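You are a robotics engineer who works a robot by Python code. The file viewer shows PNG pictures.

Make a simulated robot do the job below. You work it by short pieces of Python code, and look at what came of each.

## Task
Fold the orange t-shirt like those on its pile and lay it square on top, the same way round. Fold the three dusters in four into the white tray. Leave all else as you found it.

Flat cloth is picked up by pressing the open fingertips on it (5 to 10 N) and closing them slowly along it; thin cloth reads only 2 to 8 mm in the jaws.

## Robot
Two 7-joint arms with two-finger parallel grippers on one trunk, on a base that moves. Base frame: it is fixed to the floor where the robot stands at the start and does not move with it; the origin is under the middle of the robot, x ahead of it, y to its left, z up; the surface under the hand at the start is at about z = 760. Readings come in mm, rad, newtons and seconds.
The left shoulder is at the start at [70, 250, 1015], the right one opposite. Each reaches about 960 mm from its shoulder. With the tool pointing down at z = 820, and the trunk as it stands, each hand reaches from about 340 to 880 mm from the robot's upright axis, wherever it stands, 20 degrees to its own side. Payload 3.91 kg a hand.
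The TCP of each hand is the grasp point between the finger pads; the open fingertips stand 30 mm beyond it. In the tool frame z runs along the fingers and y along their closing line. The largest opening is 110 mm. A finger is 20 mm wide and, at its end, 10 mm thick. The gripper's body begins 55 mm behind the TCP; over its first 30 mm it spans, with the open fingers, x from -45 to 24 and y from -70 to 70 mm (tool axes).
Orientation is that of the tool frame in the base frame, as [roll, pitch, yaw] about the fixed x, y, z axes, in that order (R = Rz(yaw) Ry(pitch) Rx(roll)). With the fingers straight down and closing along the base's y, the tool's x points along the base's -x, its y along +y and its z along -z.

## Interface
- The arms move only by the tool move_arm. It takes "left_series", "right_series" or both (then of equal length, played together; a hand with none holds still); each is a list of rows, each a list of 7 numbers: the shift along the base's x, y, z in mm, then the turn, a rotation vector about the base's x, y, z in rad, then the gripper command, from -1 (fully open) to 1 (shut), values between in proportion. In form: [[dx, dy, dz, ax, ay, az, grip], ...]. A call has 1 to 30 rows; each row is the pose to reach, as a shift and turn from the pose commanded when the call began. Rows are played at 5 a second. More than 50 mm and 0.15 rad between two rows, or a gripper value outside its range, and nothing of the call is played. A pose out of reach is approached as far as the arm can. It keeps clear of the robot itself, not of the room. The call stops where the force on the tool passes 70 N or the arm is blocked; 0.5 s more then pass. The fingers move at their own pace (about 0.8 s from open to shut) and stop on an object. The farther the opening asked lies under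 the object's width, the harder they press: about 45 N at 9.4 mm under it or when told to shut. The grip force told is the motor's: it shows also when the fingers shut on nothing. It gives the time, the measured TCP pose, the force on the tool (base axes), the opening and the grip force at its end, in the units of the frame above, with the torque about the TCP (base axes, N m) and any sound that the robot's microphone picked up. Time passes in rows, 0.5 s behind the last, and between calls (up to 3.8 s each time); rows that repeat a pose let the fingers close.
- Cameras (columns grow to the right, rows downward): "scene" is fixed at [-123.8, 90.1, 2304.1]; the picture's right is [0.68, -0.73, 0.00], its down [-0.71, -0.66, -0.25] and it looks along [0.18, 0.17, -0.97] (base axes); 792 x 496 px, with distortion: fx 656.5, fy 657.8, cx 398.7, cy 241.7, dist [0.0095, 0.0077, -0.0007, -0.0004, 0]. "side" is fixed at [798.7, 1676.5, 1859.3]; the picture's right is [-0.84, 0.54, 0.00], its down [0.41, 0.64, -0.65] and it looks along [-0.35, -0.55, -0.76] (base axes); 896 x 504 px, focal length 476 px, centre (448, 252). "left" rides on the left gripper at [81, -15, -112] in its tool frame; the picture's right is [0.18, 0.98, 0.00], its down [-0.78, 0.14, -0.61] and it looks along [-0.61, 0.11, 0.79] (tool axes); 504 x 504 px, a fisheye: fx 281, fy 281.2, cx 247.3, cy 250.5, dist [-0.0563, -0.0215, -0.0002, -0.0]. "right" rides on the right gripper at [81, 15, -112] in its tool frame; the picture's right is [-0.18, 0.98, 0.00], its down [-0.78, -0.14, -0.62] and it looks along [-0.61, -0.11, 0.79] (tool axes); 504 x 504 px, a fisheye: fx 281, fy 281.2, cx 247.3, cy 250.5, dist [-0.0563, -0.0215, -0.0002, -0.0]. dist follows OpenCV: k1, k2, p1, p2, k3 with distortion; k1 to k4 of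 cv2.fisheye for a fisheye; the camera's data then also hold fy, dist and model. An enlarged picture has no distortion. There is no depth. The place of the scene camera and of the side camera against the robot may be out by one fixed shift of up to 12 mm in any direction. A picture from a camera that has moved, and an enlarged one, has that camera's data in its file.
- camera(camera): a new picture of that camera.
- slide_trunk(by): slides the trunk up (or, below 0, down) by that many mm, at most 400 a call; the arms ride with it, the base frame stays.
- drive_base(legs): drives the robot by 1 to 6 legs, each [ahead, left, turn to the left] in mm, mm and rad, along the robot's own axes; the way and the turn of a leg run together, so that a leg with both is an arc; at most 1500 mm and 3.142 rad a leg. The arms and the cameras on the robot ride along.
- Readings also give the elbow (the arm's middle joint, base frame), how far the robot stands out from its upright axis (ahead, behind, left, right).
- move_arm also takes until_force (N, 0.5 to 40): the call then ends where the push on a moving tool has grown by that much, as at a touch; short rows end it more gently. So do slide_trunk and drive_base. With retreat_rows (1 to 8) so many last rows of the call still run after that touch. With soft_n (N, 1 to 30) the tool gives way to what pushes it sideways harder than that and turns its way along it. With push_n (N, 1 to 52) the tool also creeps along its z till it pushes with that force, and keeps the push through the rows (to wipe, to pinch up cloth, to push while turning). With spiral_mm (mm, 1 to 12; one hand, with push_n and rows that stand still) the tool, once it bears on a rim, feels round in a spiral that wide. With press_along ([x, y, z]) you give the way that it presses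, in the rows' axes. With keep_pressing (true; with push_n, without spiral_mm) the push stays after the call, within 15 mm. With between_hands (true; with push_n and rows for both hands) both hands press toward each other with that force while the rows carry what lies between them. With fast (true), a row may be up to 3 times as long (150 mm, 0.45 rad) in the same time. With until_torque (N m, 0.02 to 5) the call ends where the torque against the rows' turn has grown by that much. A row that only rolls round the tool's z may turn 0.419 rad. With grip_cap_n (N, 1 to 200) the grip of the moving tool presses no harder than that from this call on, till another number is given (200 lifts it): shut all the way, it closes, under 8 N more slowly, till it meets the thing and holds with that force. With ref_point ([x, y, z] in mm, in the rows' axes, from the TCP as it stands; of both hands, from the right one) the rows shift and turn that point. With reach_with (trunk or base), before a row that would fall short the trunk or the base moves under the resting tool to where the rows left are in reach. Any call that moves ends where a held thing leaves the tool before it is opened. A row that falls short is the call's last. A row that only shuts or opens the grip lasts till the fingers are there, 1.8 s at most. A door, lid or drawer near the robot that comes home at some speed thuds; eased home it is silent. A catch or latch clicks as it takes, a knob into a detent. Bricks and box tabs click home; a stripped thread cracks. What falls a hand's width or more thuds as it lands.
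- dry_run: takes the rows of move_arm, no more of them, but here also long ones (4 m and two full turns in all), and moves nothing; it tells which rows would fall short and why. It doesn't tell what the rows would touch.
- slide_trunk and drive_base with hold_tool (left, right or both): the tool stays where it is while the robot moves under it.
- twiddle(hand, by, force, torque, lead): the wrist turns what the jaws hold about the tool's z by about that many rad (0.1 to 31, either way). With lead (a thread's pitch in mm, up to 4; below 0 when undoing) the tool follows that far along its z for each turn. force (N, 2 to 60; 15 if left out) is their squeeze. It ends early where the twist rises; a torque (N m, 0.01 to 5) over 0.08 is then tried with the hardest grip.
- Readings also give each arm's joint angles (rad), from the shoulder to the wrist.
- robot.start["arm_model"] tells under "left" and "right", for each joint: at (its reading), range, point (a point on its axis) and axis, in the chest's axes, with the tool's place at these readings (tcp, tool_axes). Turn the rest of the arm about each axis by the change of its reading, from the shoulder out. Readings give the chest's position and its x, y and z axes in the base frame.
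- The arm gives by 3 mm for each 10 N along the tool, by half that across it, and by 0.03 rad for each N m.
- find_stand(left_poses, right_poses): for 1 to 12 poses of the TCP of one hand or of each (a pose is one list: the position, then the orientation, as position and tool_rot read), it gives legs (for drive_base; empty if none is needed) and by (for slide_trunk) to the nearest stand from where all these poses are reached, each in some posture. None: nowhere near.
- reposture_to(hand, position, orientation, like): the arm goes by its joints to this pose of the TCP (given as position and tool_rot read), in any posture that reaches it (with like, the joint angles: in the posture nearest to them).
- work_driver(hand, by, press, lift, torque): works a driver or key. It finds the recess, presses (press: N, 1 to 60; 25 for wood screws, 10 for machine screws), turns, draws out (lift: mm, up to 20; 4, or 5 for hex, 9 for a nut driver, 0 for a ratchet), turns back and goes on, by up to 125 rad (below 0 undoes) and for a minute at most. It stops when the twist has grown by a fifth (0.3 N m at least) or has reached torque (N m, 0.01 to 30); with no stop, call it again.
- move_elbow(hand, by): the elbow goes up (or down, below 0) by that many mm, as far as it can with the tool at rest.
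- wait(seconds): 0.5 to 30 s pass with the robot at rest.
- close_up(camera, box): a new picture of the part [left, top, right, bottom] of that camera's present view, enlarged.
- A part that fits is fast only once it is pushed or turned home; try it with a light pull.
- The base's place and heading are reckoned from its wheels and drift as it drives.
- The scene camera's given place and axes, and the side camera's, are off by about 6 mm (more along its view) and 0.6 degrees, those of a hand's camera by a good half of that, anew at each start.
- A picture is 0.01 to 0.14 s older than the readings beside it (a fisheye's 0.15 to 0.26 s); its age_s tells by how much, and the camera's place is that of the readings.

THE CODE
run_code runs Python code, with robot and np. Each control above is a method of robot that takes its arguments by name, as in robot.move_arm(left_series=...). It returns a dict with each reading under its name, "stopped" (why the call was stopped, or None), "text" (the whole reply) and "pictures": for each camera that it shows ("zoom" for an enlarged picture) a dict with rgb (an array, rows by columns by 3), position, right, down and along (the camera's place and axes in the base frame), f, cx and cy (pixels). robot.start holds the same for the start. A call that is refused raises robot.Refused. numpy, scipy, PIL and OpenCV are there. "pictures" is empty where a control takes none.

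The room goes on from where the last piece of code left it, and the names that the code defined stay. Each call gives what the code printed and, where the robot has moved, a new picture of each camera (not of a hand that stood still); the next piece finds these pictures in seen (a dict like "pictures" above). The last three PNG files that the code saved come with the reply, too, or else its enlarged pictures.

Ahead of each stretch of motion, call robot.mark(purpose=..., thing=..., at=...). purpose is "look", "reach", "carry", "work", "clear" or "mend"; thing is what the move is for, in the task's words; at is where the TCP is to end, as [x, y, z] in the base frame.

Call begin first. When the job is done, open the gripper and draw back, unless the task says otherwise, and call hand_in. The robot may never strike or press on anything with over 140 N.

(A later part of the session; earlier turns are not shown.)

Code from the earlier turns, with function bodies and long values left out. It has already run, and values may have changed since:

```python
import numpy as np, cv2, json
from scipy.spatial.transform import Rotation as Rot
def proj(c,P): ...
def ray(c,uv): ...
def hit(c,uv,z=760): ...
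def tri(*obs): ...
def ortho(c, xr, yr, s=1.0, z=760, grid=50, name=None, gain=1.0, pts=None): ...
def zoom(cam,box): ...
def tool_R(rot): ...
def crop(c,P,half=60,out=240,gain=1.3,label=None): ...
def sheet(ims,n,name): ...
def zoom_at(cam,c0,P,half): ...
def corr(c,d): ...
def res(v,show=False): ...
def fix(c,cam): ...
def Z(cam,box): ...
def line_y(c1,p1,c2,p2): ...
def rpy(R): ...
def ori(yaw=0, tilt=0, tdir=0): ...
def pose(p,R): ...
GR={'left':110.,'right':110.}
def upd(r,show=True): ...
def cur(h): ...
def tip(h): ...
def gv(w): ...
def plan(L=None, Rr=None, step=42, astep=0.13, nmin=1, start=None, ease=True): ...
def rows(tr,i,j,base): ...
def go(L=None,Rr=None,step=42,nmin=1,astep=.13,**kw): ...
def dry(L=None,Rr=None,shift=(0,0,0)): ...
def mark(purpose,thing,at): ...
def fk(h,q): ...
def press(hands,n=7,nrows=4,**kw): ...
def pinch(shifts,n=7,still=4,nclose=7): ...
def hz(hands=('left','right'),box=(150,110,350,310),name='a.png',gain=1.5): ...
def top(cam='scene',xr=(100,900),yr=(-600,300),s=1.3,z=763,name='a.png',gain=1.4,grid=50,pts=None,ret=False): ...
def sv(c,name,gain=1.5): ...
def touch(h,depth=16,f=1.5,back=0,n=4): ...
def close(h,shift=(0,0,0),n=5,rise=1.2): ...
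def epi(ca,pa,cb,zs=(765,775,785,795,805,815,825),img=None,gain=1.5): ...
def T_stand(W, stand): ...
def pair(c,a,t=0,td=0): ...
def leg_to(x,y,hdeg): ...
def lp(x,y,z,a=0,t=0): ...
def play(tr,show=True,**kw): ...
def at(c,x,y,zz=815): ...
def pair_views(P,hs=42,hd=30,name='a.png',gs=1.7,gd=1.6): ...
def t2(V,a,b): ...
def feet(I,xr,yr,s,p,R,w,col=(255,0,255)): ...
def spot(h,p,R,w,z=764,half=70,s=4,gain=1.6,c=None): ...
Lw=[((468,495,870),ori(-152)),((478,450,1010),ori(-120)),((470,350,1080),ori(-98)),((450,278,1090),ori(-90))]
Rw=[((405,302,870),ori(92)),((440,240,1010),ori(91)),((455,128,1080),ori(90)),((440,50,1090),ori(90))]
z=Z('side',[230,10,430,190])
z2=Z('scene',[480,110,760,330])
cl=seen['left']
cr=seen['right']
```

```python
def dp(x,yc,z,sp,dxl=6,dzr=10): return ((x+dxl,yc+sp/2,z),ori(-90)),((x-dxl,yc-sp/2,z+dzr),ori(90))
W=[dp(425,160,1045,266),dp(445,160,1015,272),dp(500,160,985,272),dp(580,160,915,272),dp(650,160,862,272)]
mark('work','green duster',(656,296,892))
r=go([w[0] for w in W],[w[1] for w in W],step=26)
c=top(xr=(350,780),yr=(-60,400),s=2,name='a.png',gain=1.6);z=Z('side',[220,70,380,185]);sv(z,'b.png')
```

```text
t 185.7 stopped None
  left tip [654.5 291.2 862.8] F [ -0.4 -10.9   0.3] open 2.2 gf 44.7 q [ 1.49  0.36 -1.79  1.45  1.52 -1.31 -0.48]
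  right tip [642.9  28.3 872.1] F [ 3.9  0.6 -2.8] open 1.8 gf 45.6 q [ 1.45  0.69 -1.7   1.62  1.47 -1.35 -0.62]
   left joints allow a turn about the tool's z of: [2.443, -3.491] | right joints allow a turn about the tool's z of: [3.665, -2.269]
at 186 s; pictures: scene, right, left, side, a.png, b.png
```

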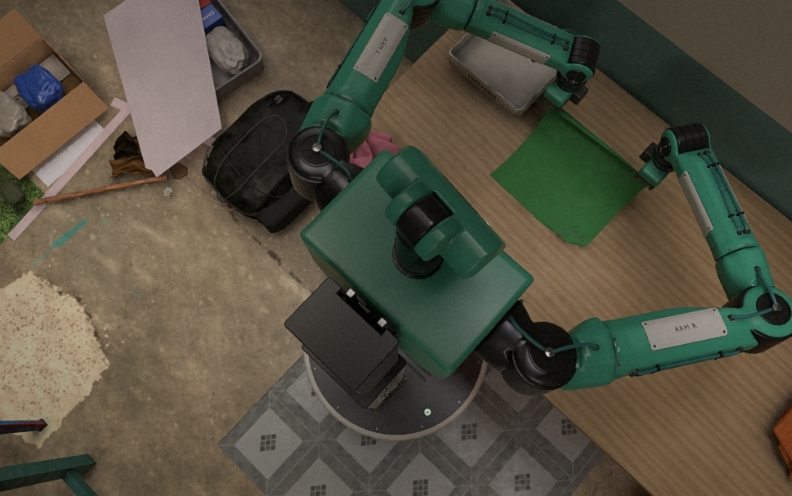

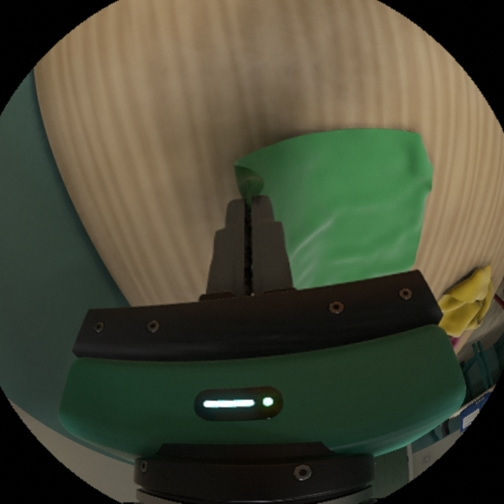

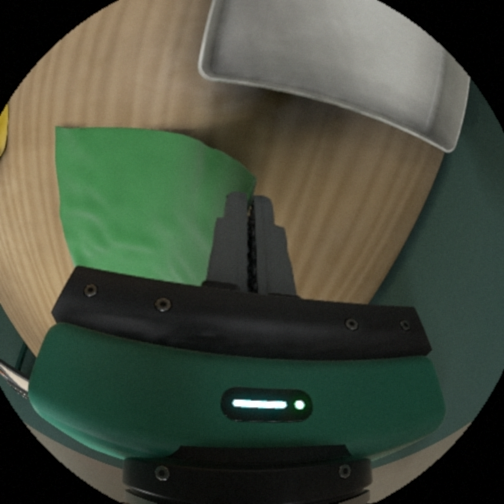

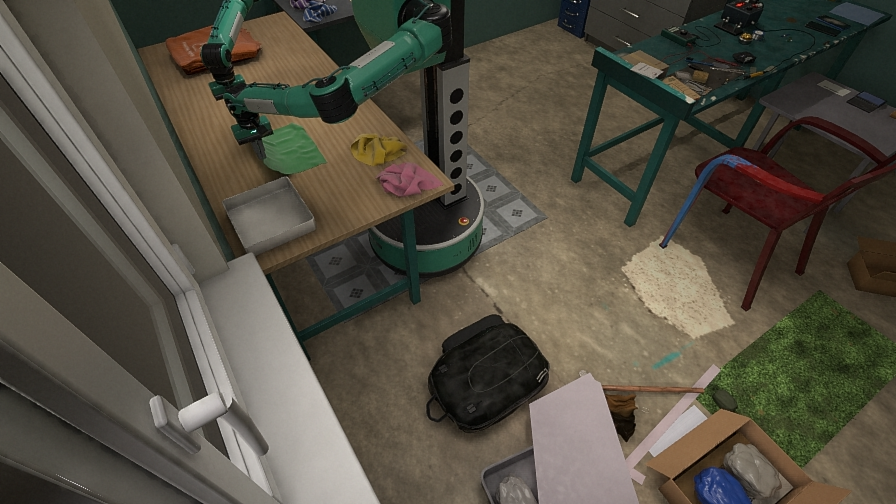

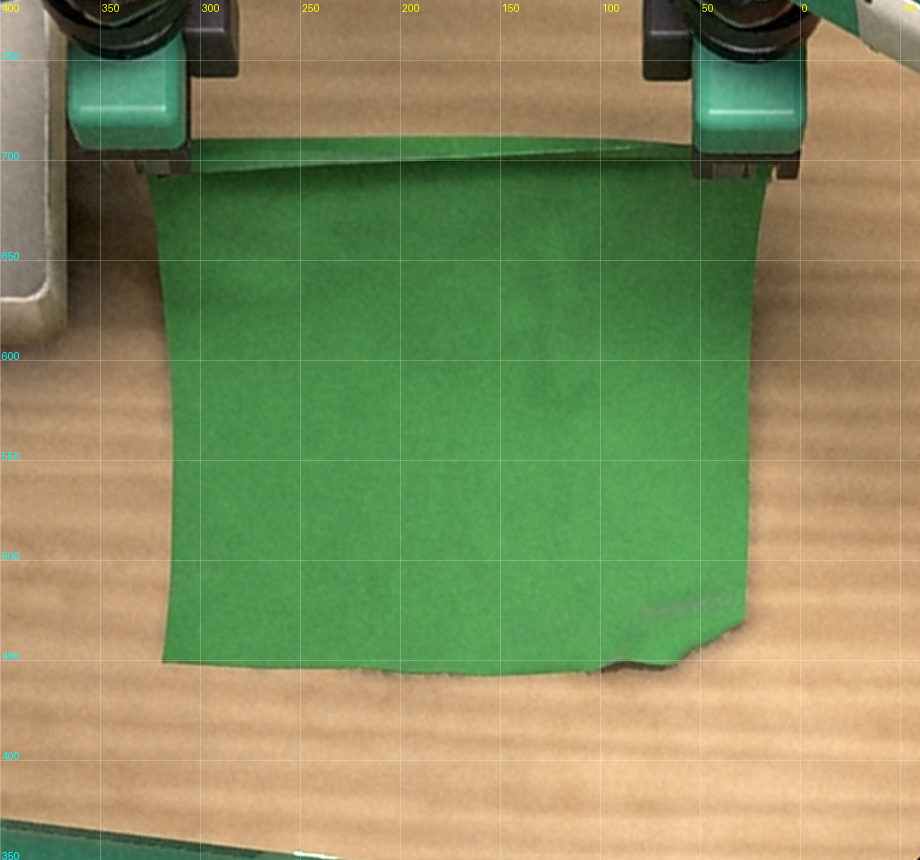

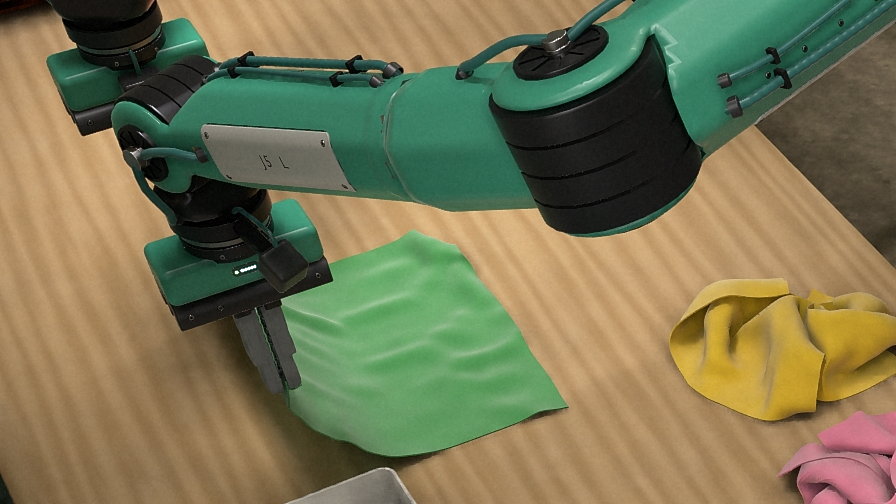

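```python
r=upd(robot.move_arm(left_series=[[0,-4,0,0,0,0,1],[0,-7,0,0,0,0,1]],right_series=[[0,4,0,0,0,0,1],[0,7,0,0,0,0,1]]))
zr=zoom('right',[375,105,460,215]);sv(zr,'a.png',1.3)
z2=Z('scene',[545,215,615,260]);sv(z2,'b.png',1.7)
z=Z('side',[278,112,328,140]);sv(z,'c.png',1.3)
```

```text
t 186.5 stopped None
  left tip [655.4 288.4 862. ] F [ 0.1 -2.  -0.1] open 2.2 gf 45.1 q [ 1.49  0.35 -1.79  1.44  1.52 -1.31 -0.47]
  right tip [643.6  31.8 870.8] F [ 3.4 -8.5 -2.5] open 1.8 gf 45.1 q [ 1.45  0.68 -1.7   1.61  1.46 -1.36 -0.61]
   left joints allow a turn about the tool's z of: [2.443, -3.491] | right joints allow a turn about the tool's z of: [3.665, -2.269]
at 187 s; pictures: scene, right, left, side, a.png, b.png, c.png
```

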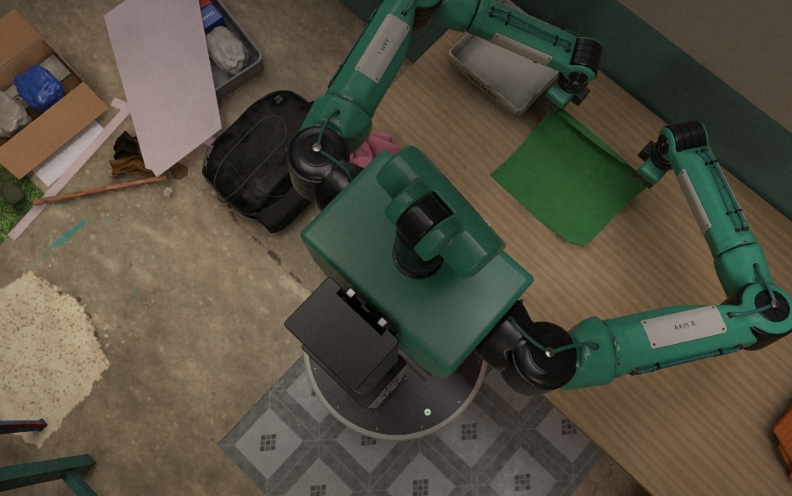

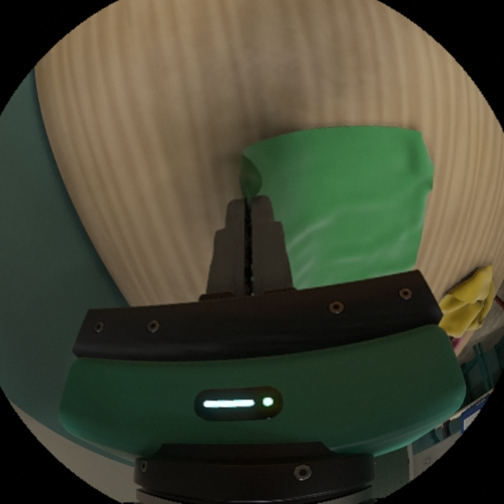

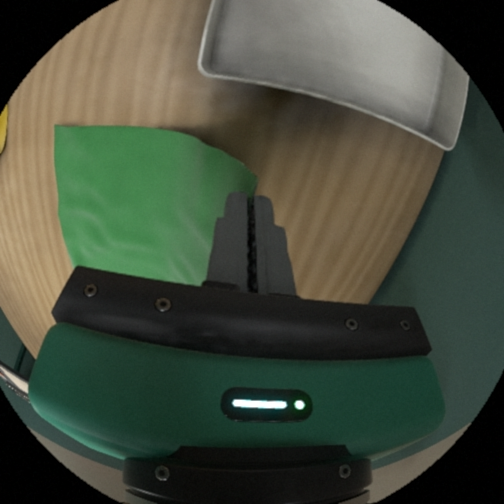

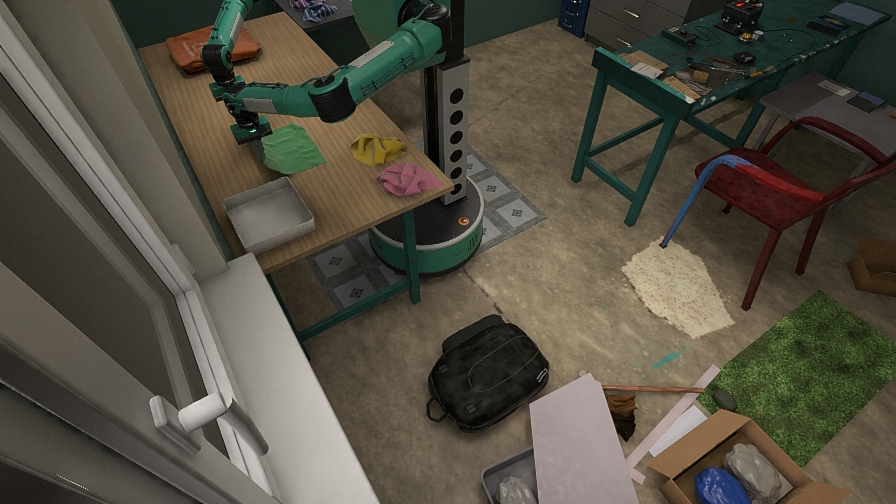

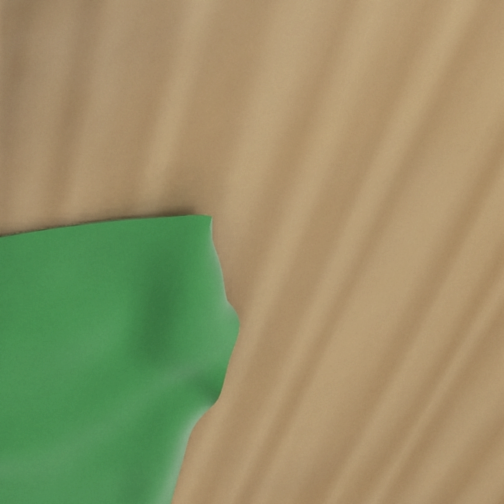

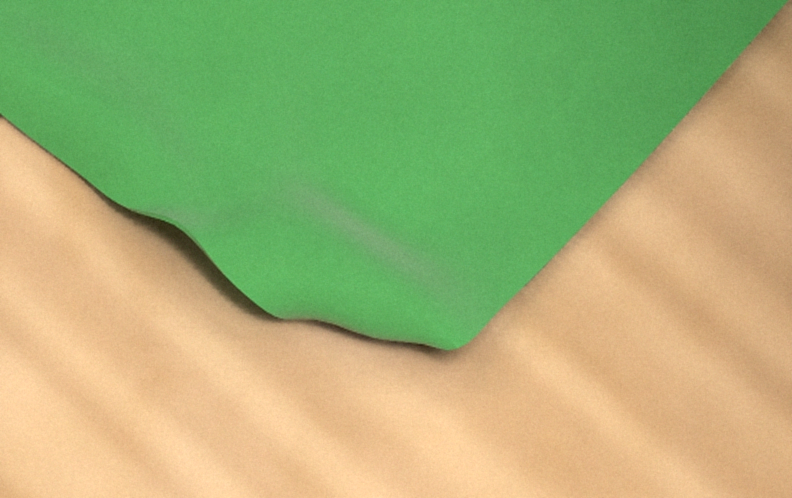

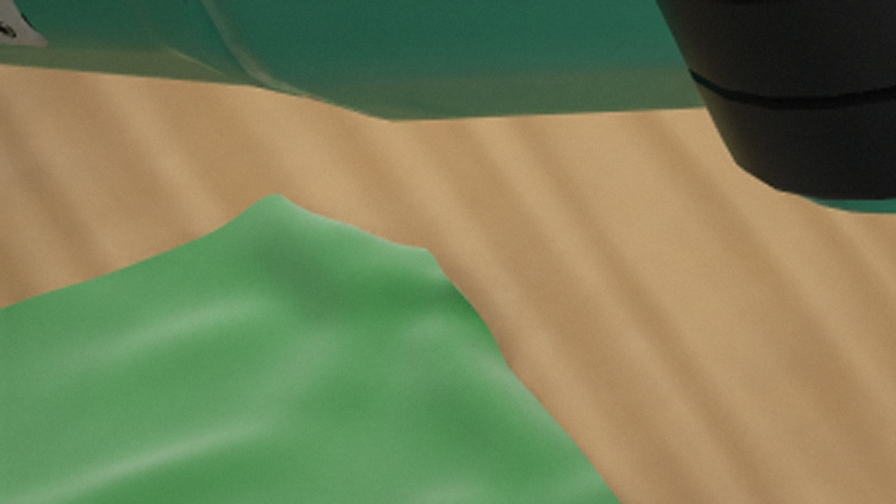

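```python
cl=seen['left'];cr=seen['right']
zl=zoom('left',[30,95,110,175]);
bl=hit(cl,(55.5,125),762);br=hit(zr,(211,215),770);brs=hit(z2,(457,349),770);print(bl,br,brs,hit(fix(seen['scene'],'scene'),(492,174),762))
Lw=[((622,288,850),ori(-90)),((572,289,843),ori(-90)),((528,290,815),ori(-90,5,0)),((508,290,785),ori(-90,8,0))]
Rw=[((610,32,866),ori(90,5,0)),((555,33,860),ori(90,15,0)),((505,34,823),ori(90,25,0)),((481,34,786),ori(90,32,0))]
mark('work','green duster',(500,290,800))
r=go(Lw,Rw,step=24)
c=top(xr=(380,700),yr=(-40,380),s=2.4,name='a.png',gain=1.6);z=Z('side',[250,100,350,180]);sv(z,'b.png')
```

```text
[450.32435856 311.91876284 762.        ] [463.13588798  18.8050323  770.        ] [467.16877853  27.73066547 770.        ] [454.84802559 314.62325217 762.        ]
t 189.0 stopped None
  left tip [508.1 290.3 785.4] F [ 0.  -1.6  0.2] open 2.2 gf 44.9 q [ 1.38  0.44 -1.94  1.91  1.09 -1.22  0.03]
  right tip [480.5  34.4 786.7] F [ 4.  -8.4 -1.2] open 1.8 gf 44.4 q [ 1.17  0.87 -1.94  2.26  0.32 -1.3   0.16]
   left joints allow a turn about the tool's z of: [3.316, -4.189] | right joints allow a turn about the tool's z of: [4.538, -3.665]
at 189 s; pictures: scene, right, left, side, a.png, b.png
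```

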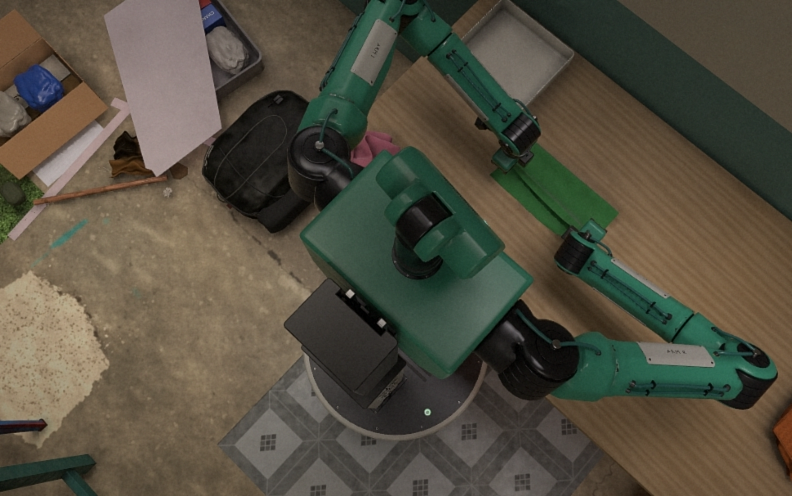

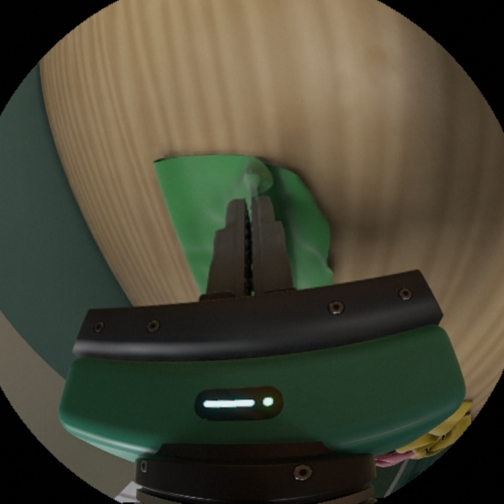

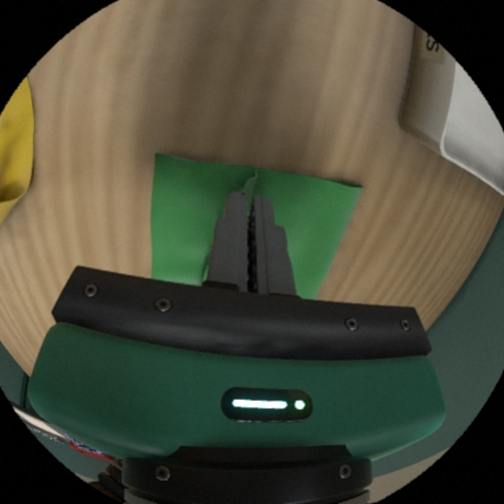

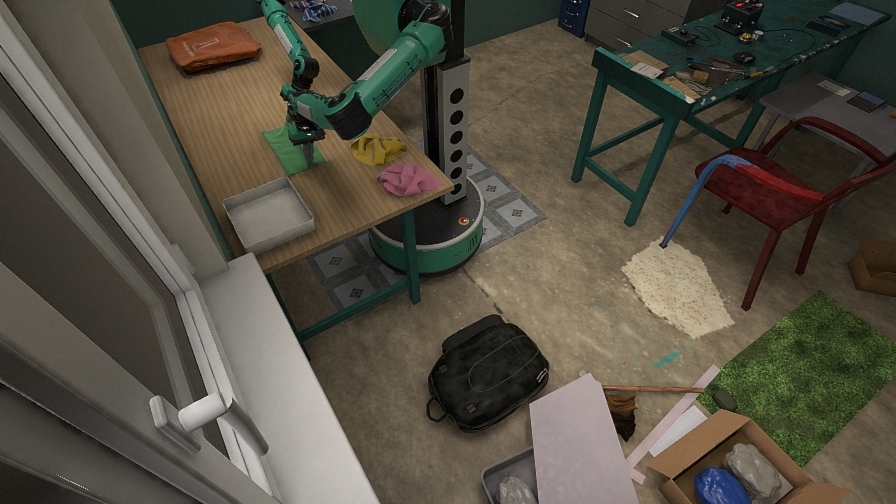

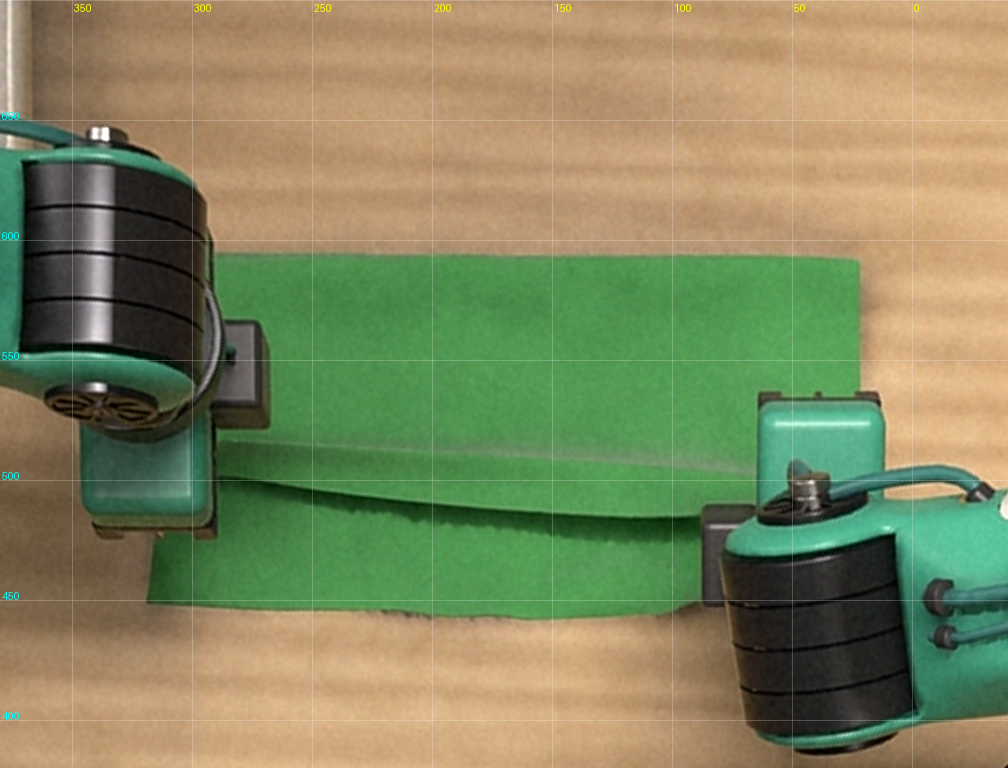

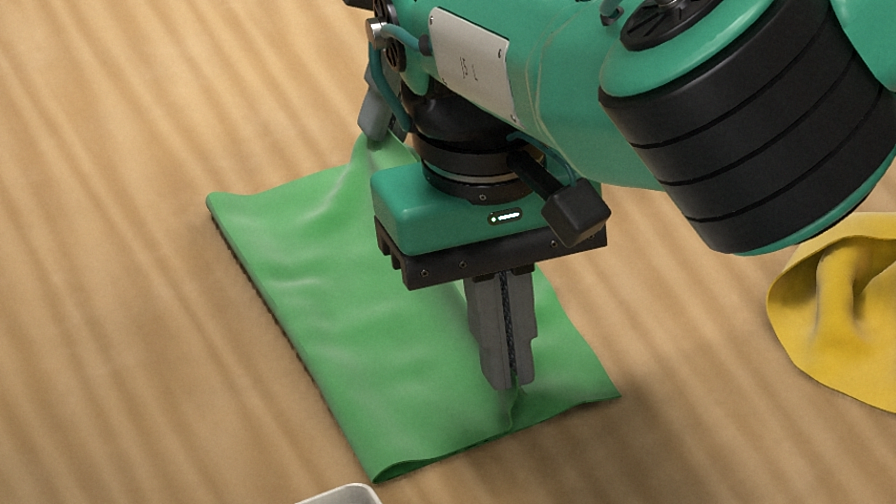

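```python
mark('clear','green duster',(470,280,850))
r=go([((502,291,770),ori(-90,2,0),0),((500,291,763.5),ori(-90),0),((491,291,763.5),None,18),((482,291,763.5),None,36),((481,291,785),None,38)],
     [((477,33,773),ori(90,36,0),0),((475,33,769),ori(90,38,0),0),((470,33,772),None,10),((462,33,777),None,20),((445,33,795),ori(90,32,0),26)],step=11)
r=go([((490,300,840),ori(-80),44)],[((430,-20,850),ori(70,10,0),44)])
c=top(xr=(380,700),yr=(-40,380),s=2.4,name='a.png',gain=1.6);z=Z('side',[250,100,350,180]);sv(z,'b.png')
```

```text
t 191.4 stopped None
  left tip [480.6 291.4 784.3] F [0.2 0.5 0.1] open 37.4 gf 0.1 q [ 1.38  0.45 -1.93  1.91  1.23 -1.22 -0.02]
  right tip [445.4  32.4 794.6] F [  3.5 -10.1  -0.9] open 25.6 gf 0.0 q [ 1.14  0.88 -1.96  2.35  0.26 -1.38  0.21]
   left joints allow a turn about the tool's z of: [2.967, -3.665] | right joints allow a turn about the tool's z of: [4.538, -3.665]
t 193.3 stopped None
  left tip [490.7 299.8 840.3] F [ 0.4  0.4 -0.2] open 43.9 gf 0.0 q [ 1.44  0.5  -1.85  1.96  1.33 -1.3   0.11]
  right tip [430.6 -19.7 850.4] F [ 3.3 -9.8 -1.6] open 43.6 gf 0.1 q [ 1.3   1.09 -1.78  2.36  0.98 -1.32  0.16]
   left joints allow a turn about the tool's z of: [3.142, -2.967] | right joints allow a turn about the tool's z of: [2.967, -3.316]
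at 193 s; pictures: scene, right, left, side, a.png, b.png
```

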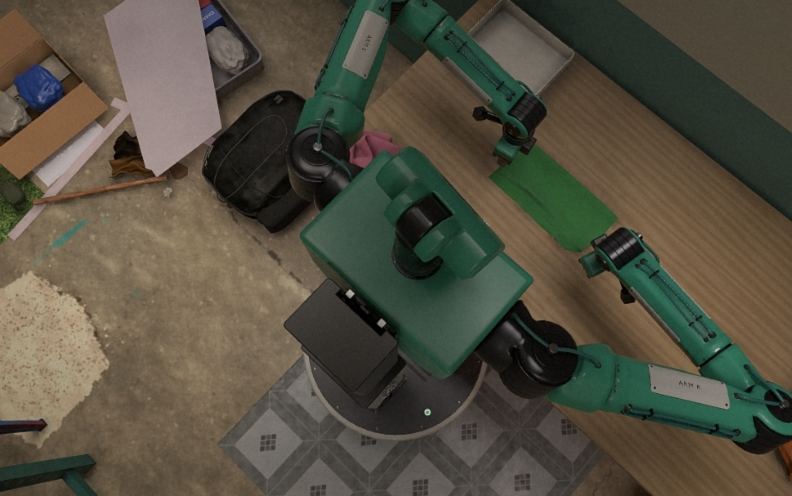

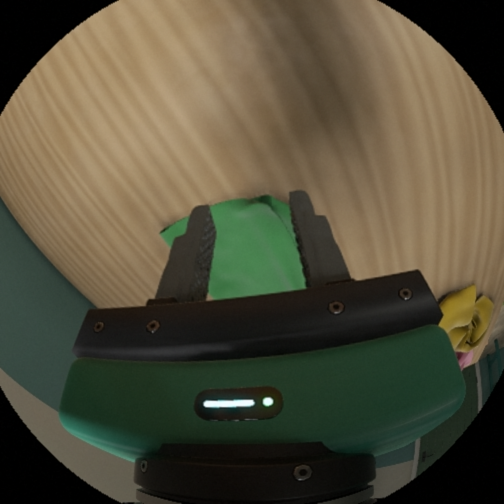

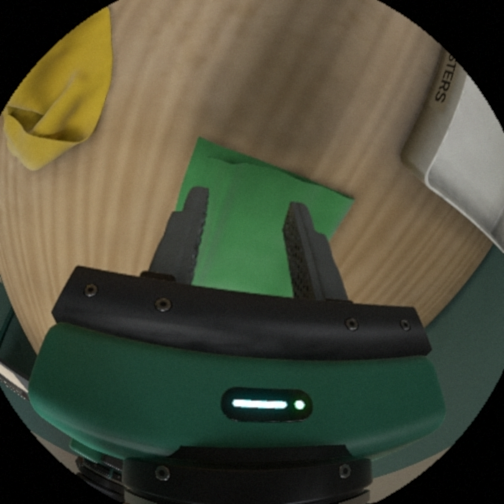

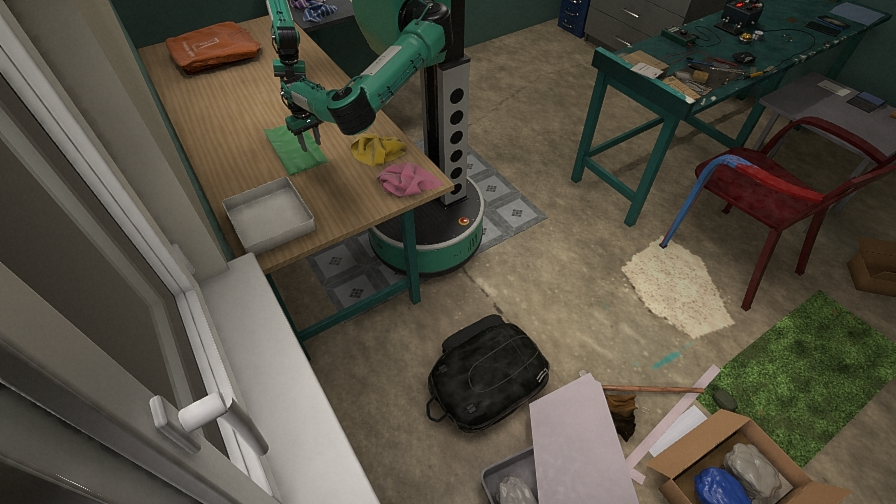

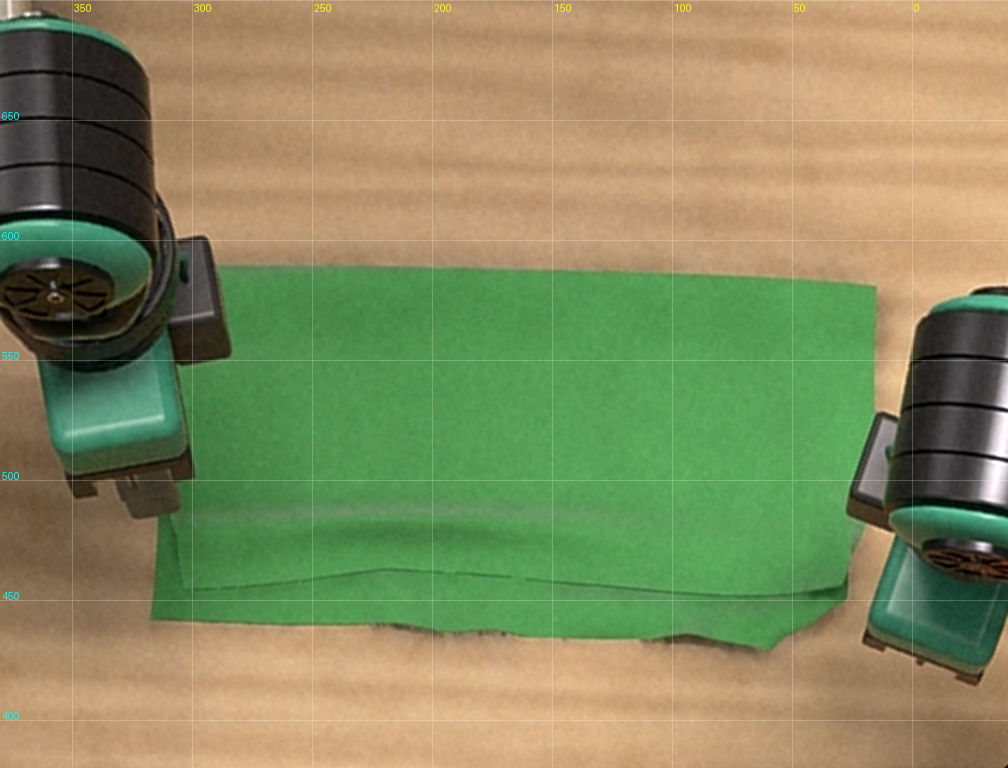

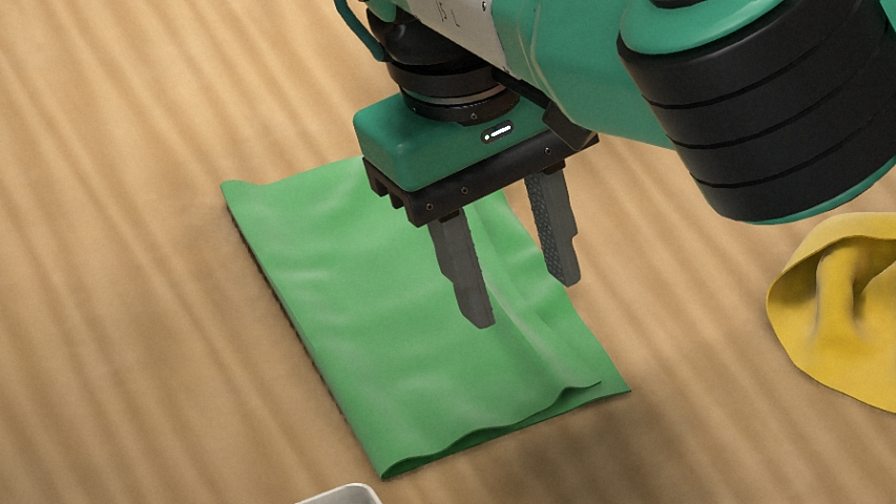

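```python
mark('reach','green duster',(516,42,850))
r=go([((510,170,860),ori(-40),48),((516,40,822),ori(0,4.3,90),52)],[((430,-110,885),ori(80),50),((420,-200,910),ori(90),50)])
spot('left',(516,40,764),ori(0),52,z=764,half=95,s=4,gain=1.3).save('a.png')
c=top(xr=(380,700),yr=(-40,380),s=2.4,name='b.png',gain=1.6)
```

```text
t 197.5 stopped None
  left tip [516.3  40.1 822.5] F [ 0.1  0.1 -0.1] open 51.8 gf 0.1 q [ 1.33 -0.19 -1.75  1.27  1.37 -1.45  1.5 ]
  right tip [ 420.2 -200.5  909.4] F [  3.6 -10.8  -2.4] open 49.7 gf 0.1 q [ 1.42  1.53 -1.68  2.22  1.41 -1.37 -0.85]
   left joints allow a turn about the tool's z of: [4.363, -1.571] | right joints allow a turn about the tool's z of: [3.84, -2.094]
at 198 s; pictures: scene, right, left, side, a.png, b.png
```

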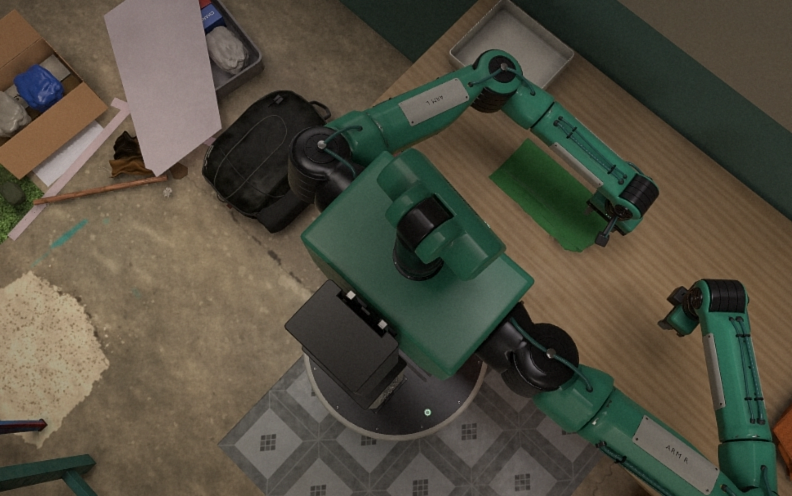

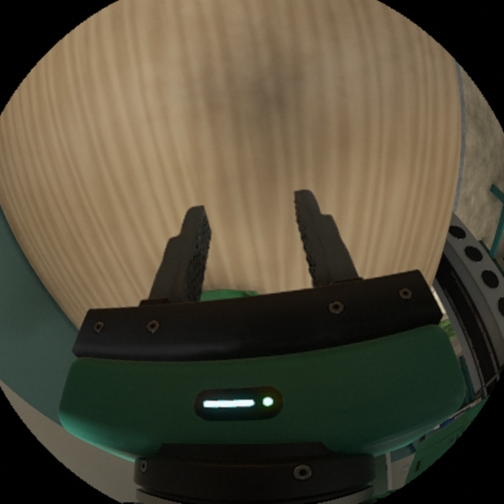

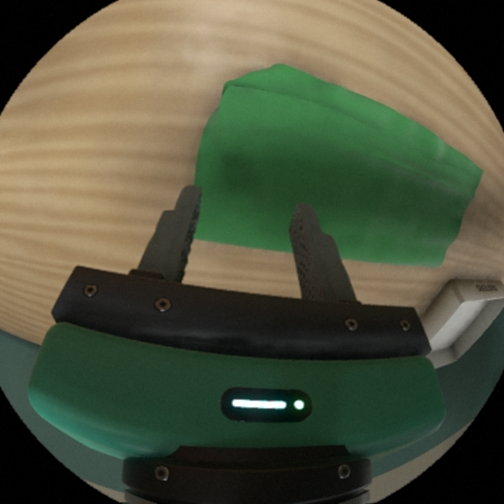

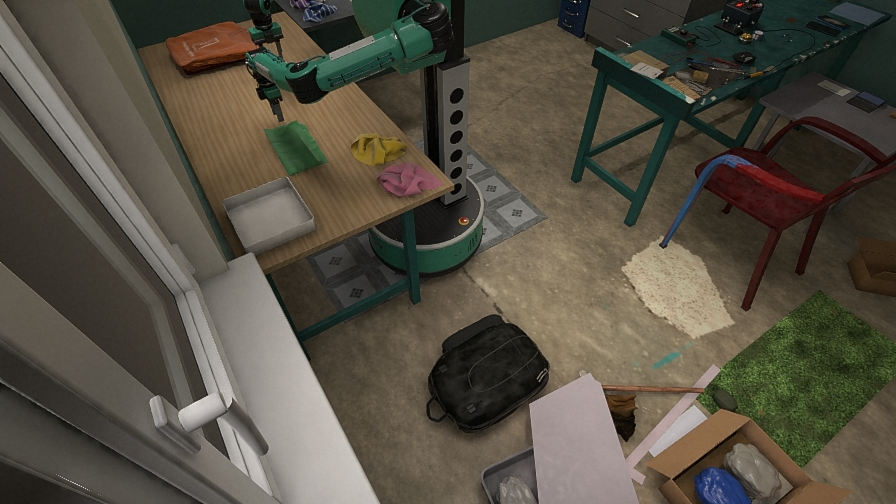

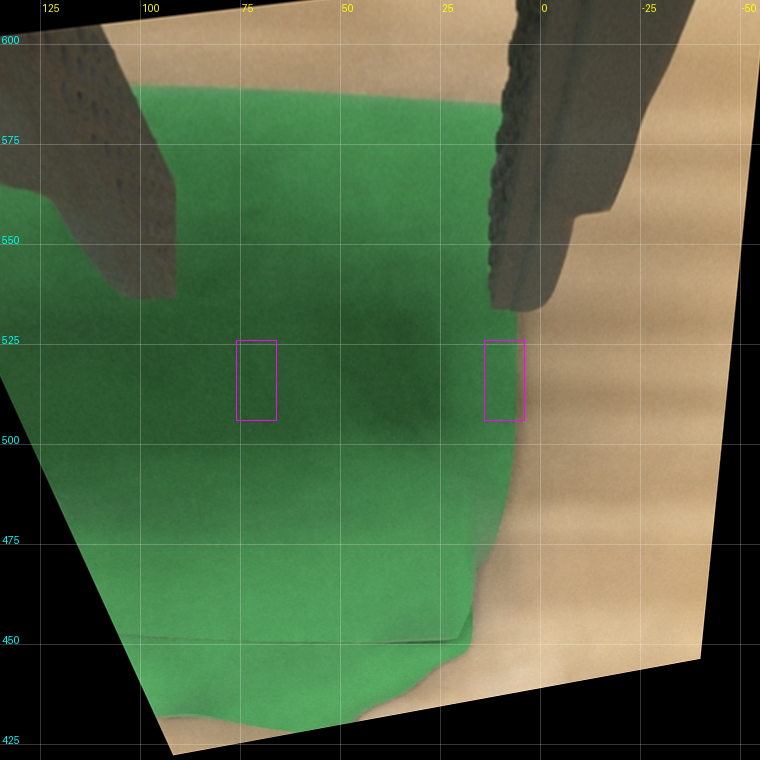

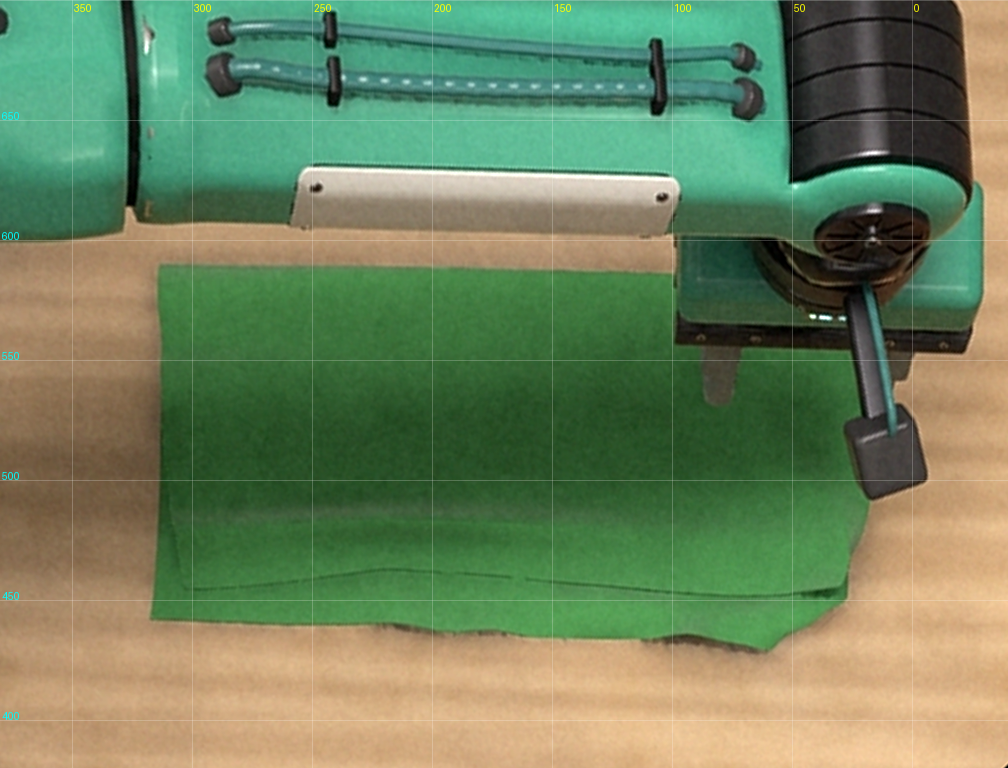

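```python
mark('reach','green duster',(510,52,793))
r=go([((510,29,767),ori(0,4.2,90),54)],step=22)
t0=np.array(r['left_ft_torque']);f0=np.array(r['left_contact_force'])
r=upd(robot.move_arm(left_series=[[0,0,-.1*k,0,0,0,gv(54)] for k in range(1,7)],push_n=7,press_along=[0,0,-1]))
print(t0,r['left_ft_torque'])
hz(('left',),box=(130,100,370,340),gain=1.4)
```

```text
t 198.8 stopped None
  left tip [510.4  29.7 766.4] F [ 0.2 -0.1  0.2] open 54.0 gf 0.1 q [ 1.24 -0.23 -1.79  1.17  1.31 -1.39  1.47]
  right tip [ 420.3 -200.4  909.4] F [  3.5 -11.   -2.3] open 49.7 gf 0.0 q [ 1.42  1.53 -1.68  2.22  1.41 -1.37 -0.85]
   left joints allow a turn about the tool's z of: [4.363, -1.571]
t 200.2 stopped None
  left tip [510.3  29.5 762.3] F [-0.6  3.4  7.8] open 53.6 gf 0.1 q [ 1.23 -0.23 -1.79  1.16  1.31 -1.38  1.46]
  right tip [ 420.  -200.2  909.3] F [  3.2 -10.7  -2.3] open 49.7 gf 0.0 q [ 1.42  1.53 -1.68  2.22  1.41 -1.37 -0.86]
   left joints allow a turn about the tool's z of: [4.363, -1.571]
[0.   0.02 0.  ] [-0.21, 0.17, -0.04]
at 200 s; pictures: scene, left, side, a.png
```

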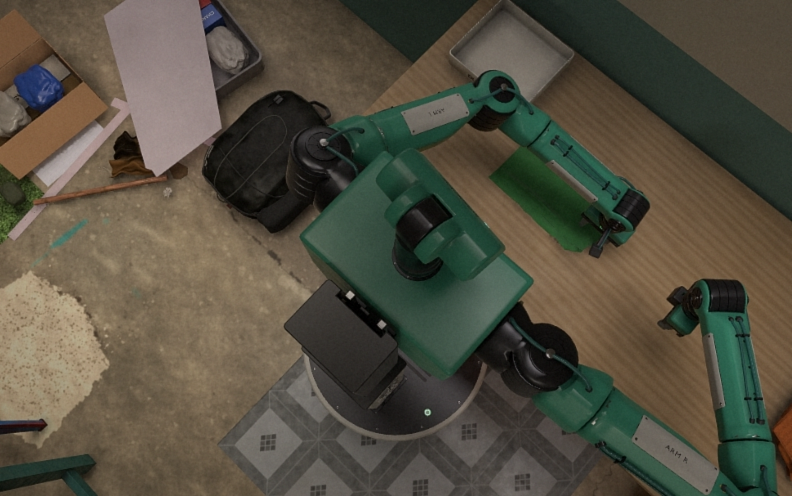

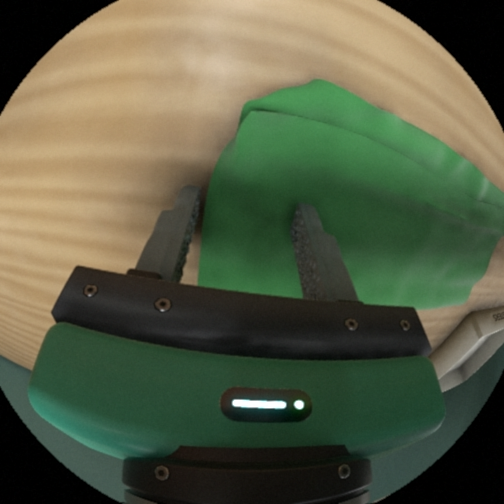

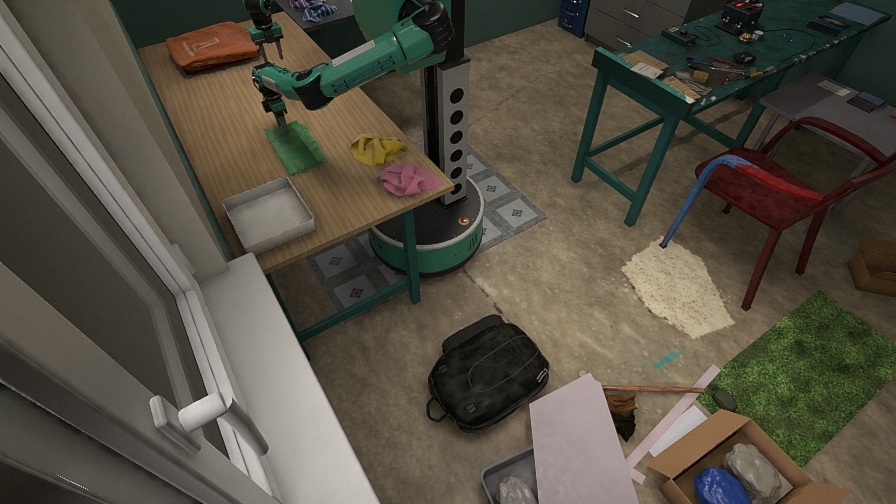

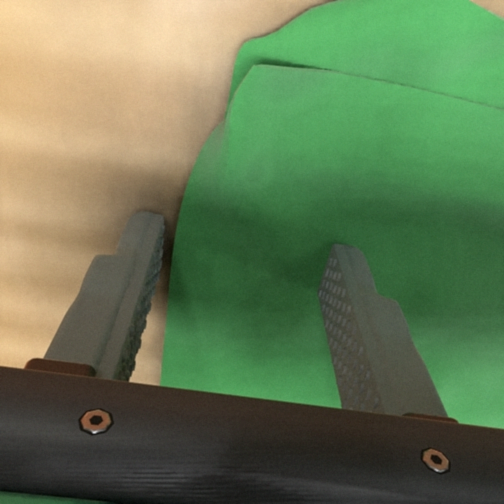

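```python
def scrape(h,yaw,az,thick=2.9,n=8,force=7,tmax=14):
    p,R=cur(h);w0=GR[h];nv=np.array([np.cos(np.radians(az)),np.sin(np.radians(az)),0]);rs=[]
    for k in range(0,n+1):
        w=w0*(1-k/n);t=min(tmax,np.degrees(np.arctan2(thick,w+2)));Rn=ori(yaw,t,az)
        s=nv*(w0-w)/2*0.94-30*(Rn[:,2]-R[:,2]);rs.append([*map(float,s),*map(float,Rot.from_matrix(Rn@R.T).as_rotvec()),gv(w)])
    rs.append([rs[-1][0]+.2*nv[0],rs[-1][1]+.2*nv[1]]+rs[-1][2:]);GR[h]=0.
    return upd(robot.move_arm(**{h+'_series':rs},push_n=force,press_along=[0,0,-1]))
r=scrape('left',0,90)
hz(('left',),box=(130,80,370,320),gain=1.4)
```

```text
t 202.5 stopped None
  left tip [509.   51.5 763.6] F [-0.7 -7.   7.2] open 7.9 gf 35.8 q [ 1.24 -0.28 -1.83  1.11  1.32 -1.52  1.46]
  right tip [ 420.1 -200.4  909.3] F [  3.4 -10.9  -2. ] open 49.7 gf 0.0 q [ 1.42  1.53 -1.68  2.22  1.41 -1.37 -0.85]
   left joints allow a turn about the tool's z of: [4.363, -1.571]
at 203 s; pictures: scene, left, side, a.png
```

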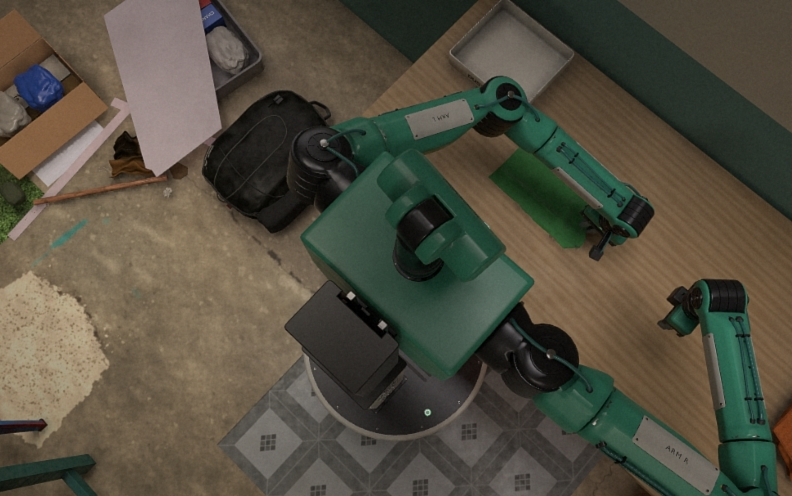

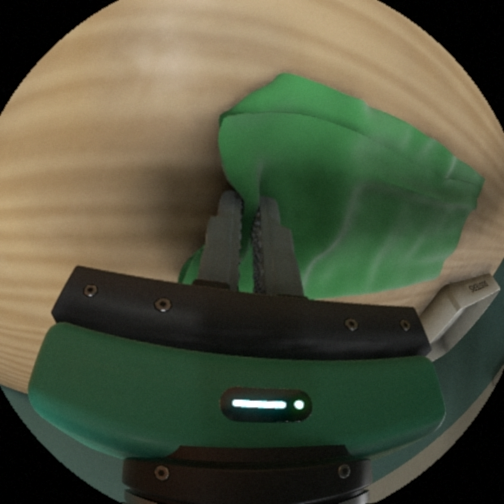

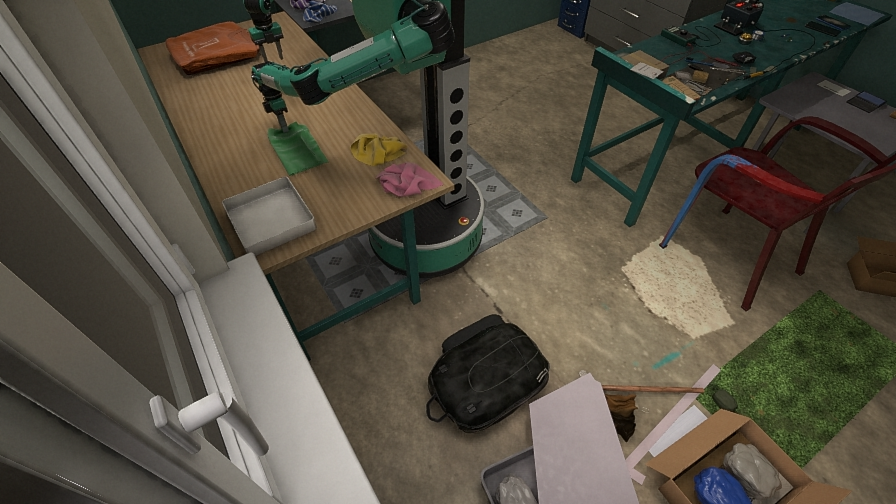

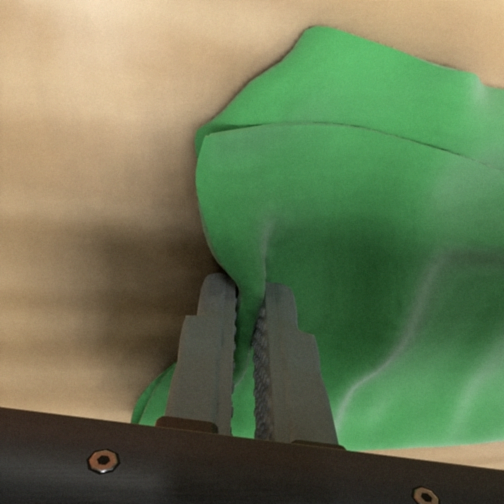

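```python
mark('carry','green duster',(714,455,800))
Lw=[((512,80,850),ori(0,8,90)),((530,170,960),ori(0,2,90)),((600,260,1035),ori(0)),((712,320,1042),ori(0))]
d=dry(Lw+[((714,412,1002),ori(0)),((714,597,914),ori(0)),((714,455,770),ori(0))])
r=go(Lw,step=30)
z=Z('side',[170,50,370,230]);sv(z,'a.png');z2=Z('scene',[470,20,680,200]);sv(z2,'b.png',1.6)
```

```text
every row is in reach
t 207.2 stopped None
  left tip [ 712.7  323.4 1038.9] F [ 0.   0.3 -0.2] open 7.9 gf 34.8 q [ 1.6   0.36 -1.49  1.29  1.56 -1.67  0.92]
  right tip [ 420.2 -200.4  909.4] F [  3.4 -10.8  -2.1] open 49.7 gf 0.1 q [ 1.42  1.53 -1.68  2.22  1.41 -1.37 -0.86]
   left joints allow a turn about the tool's z of: [3.84, -2.094]
at 208 s; pictures: scene, left, side, a.png, b.png
```

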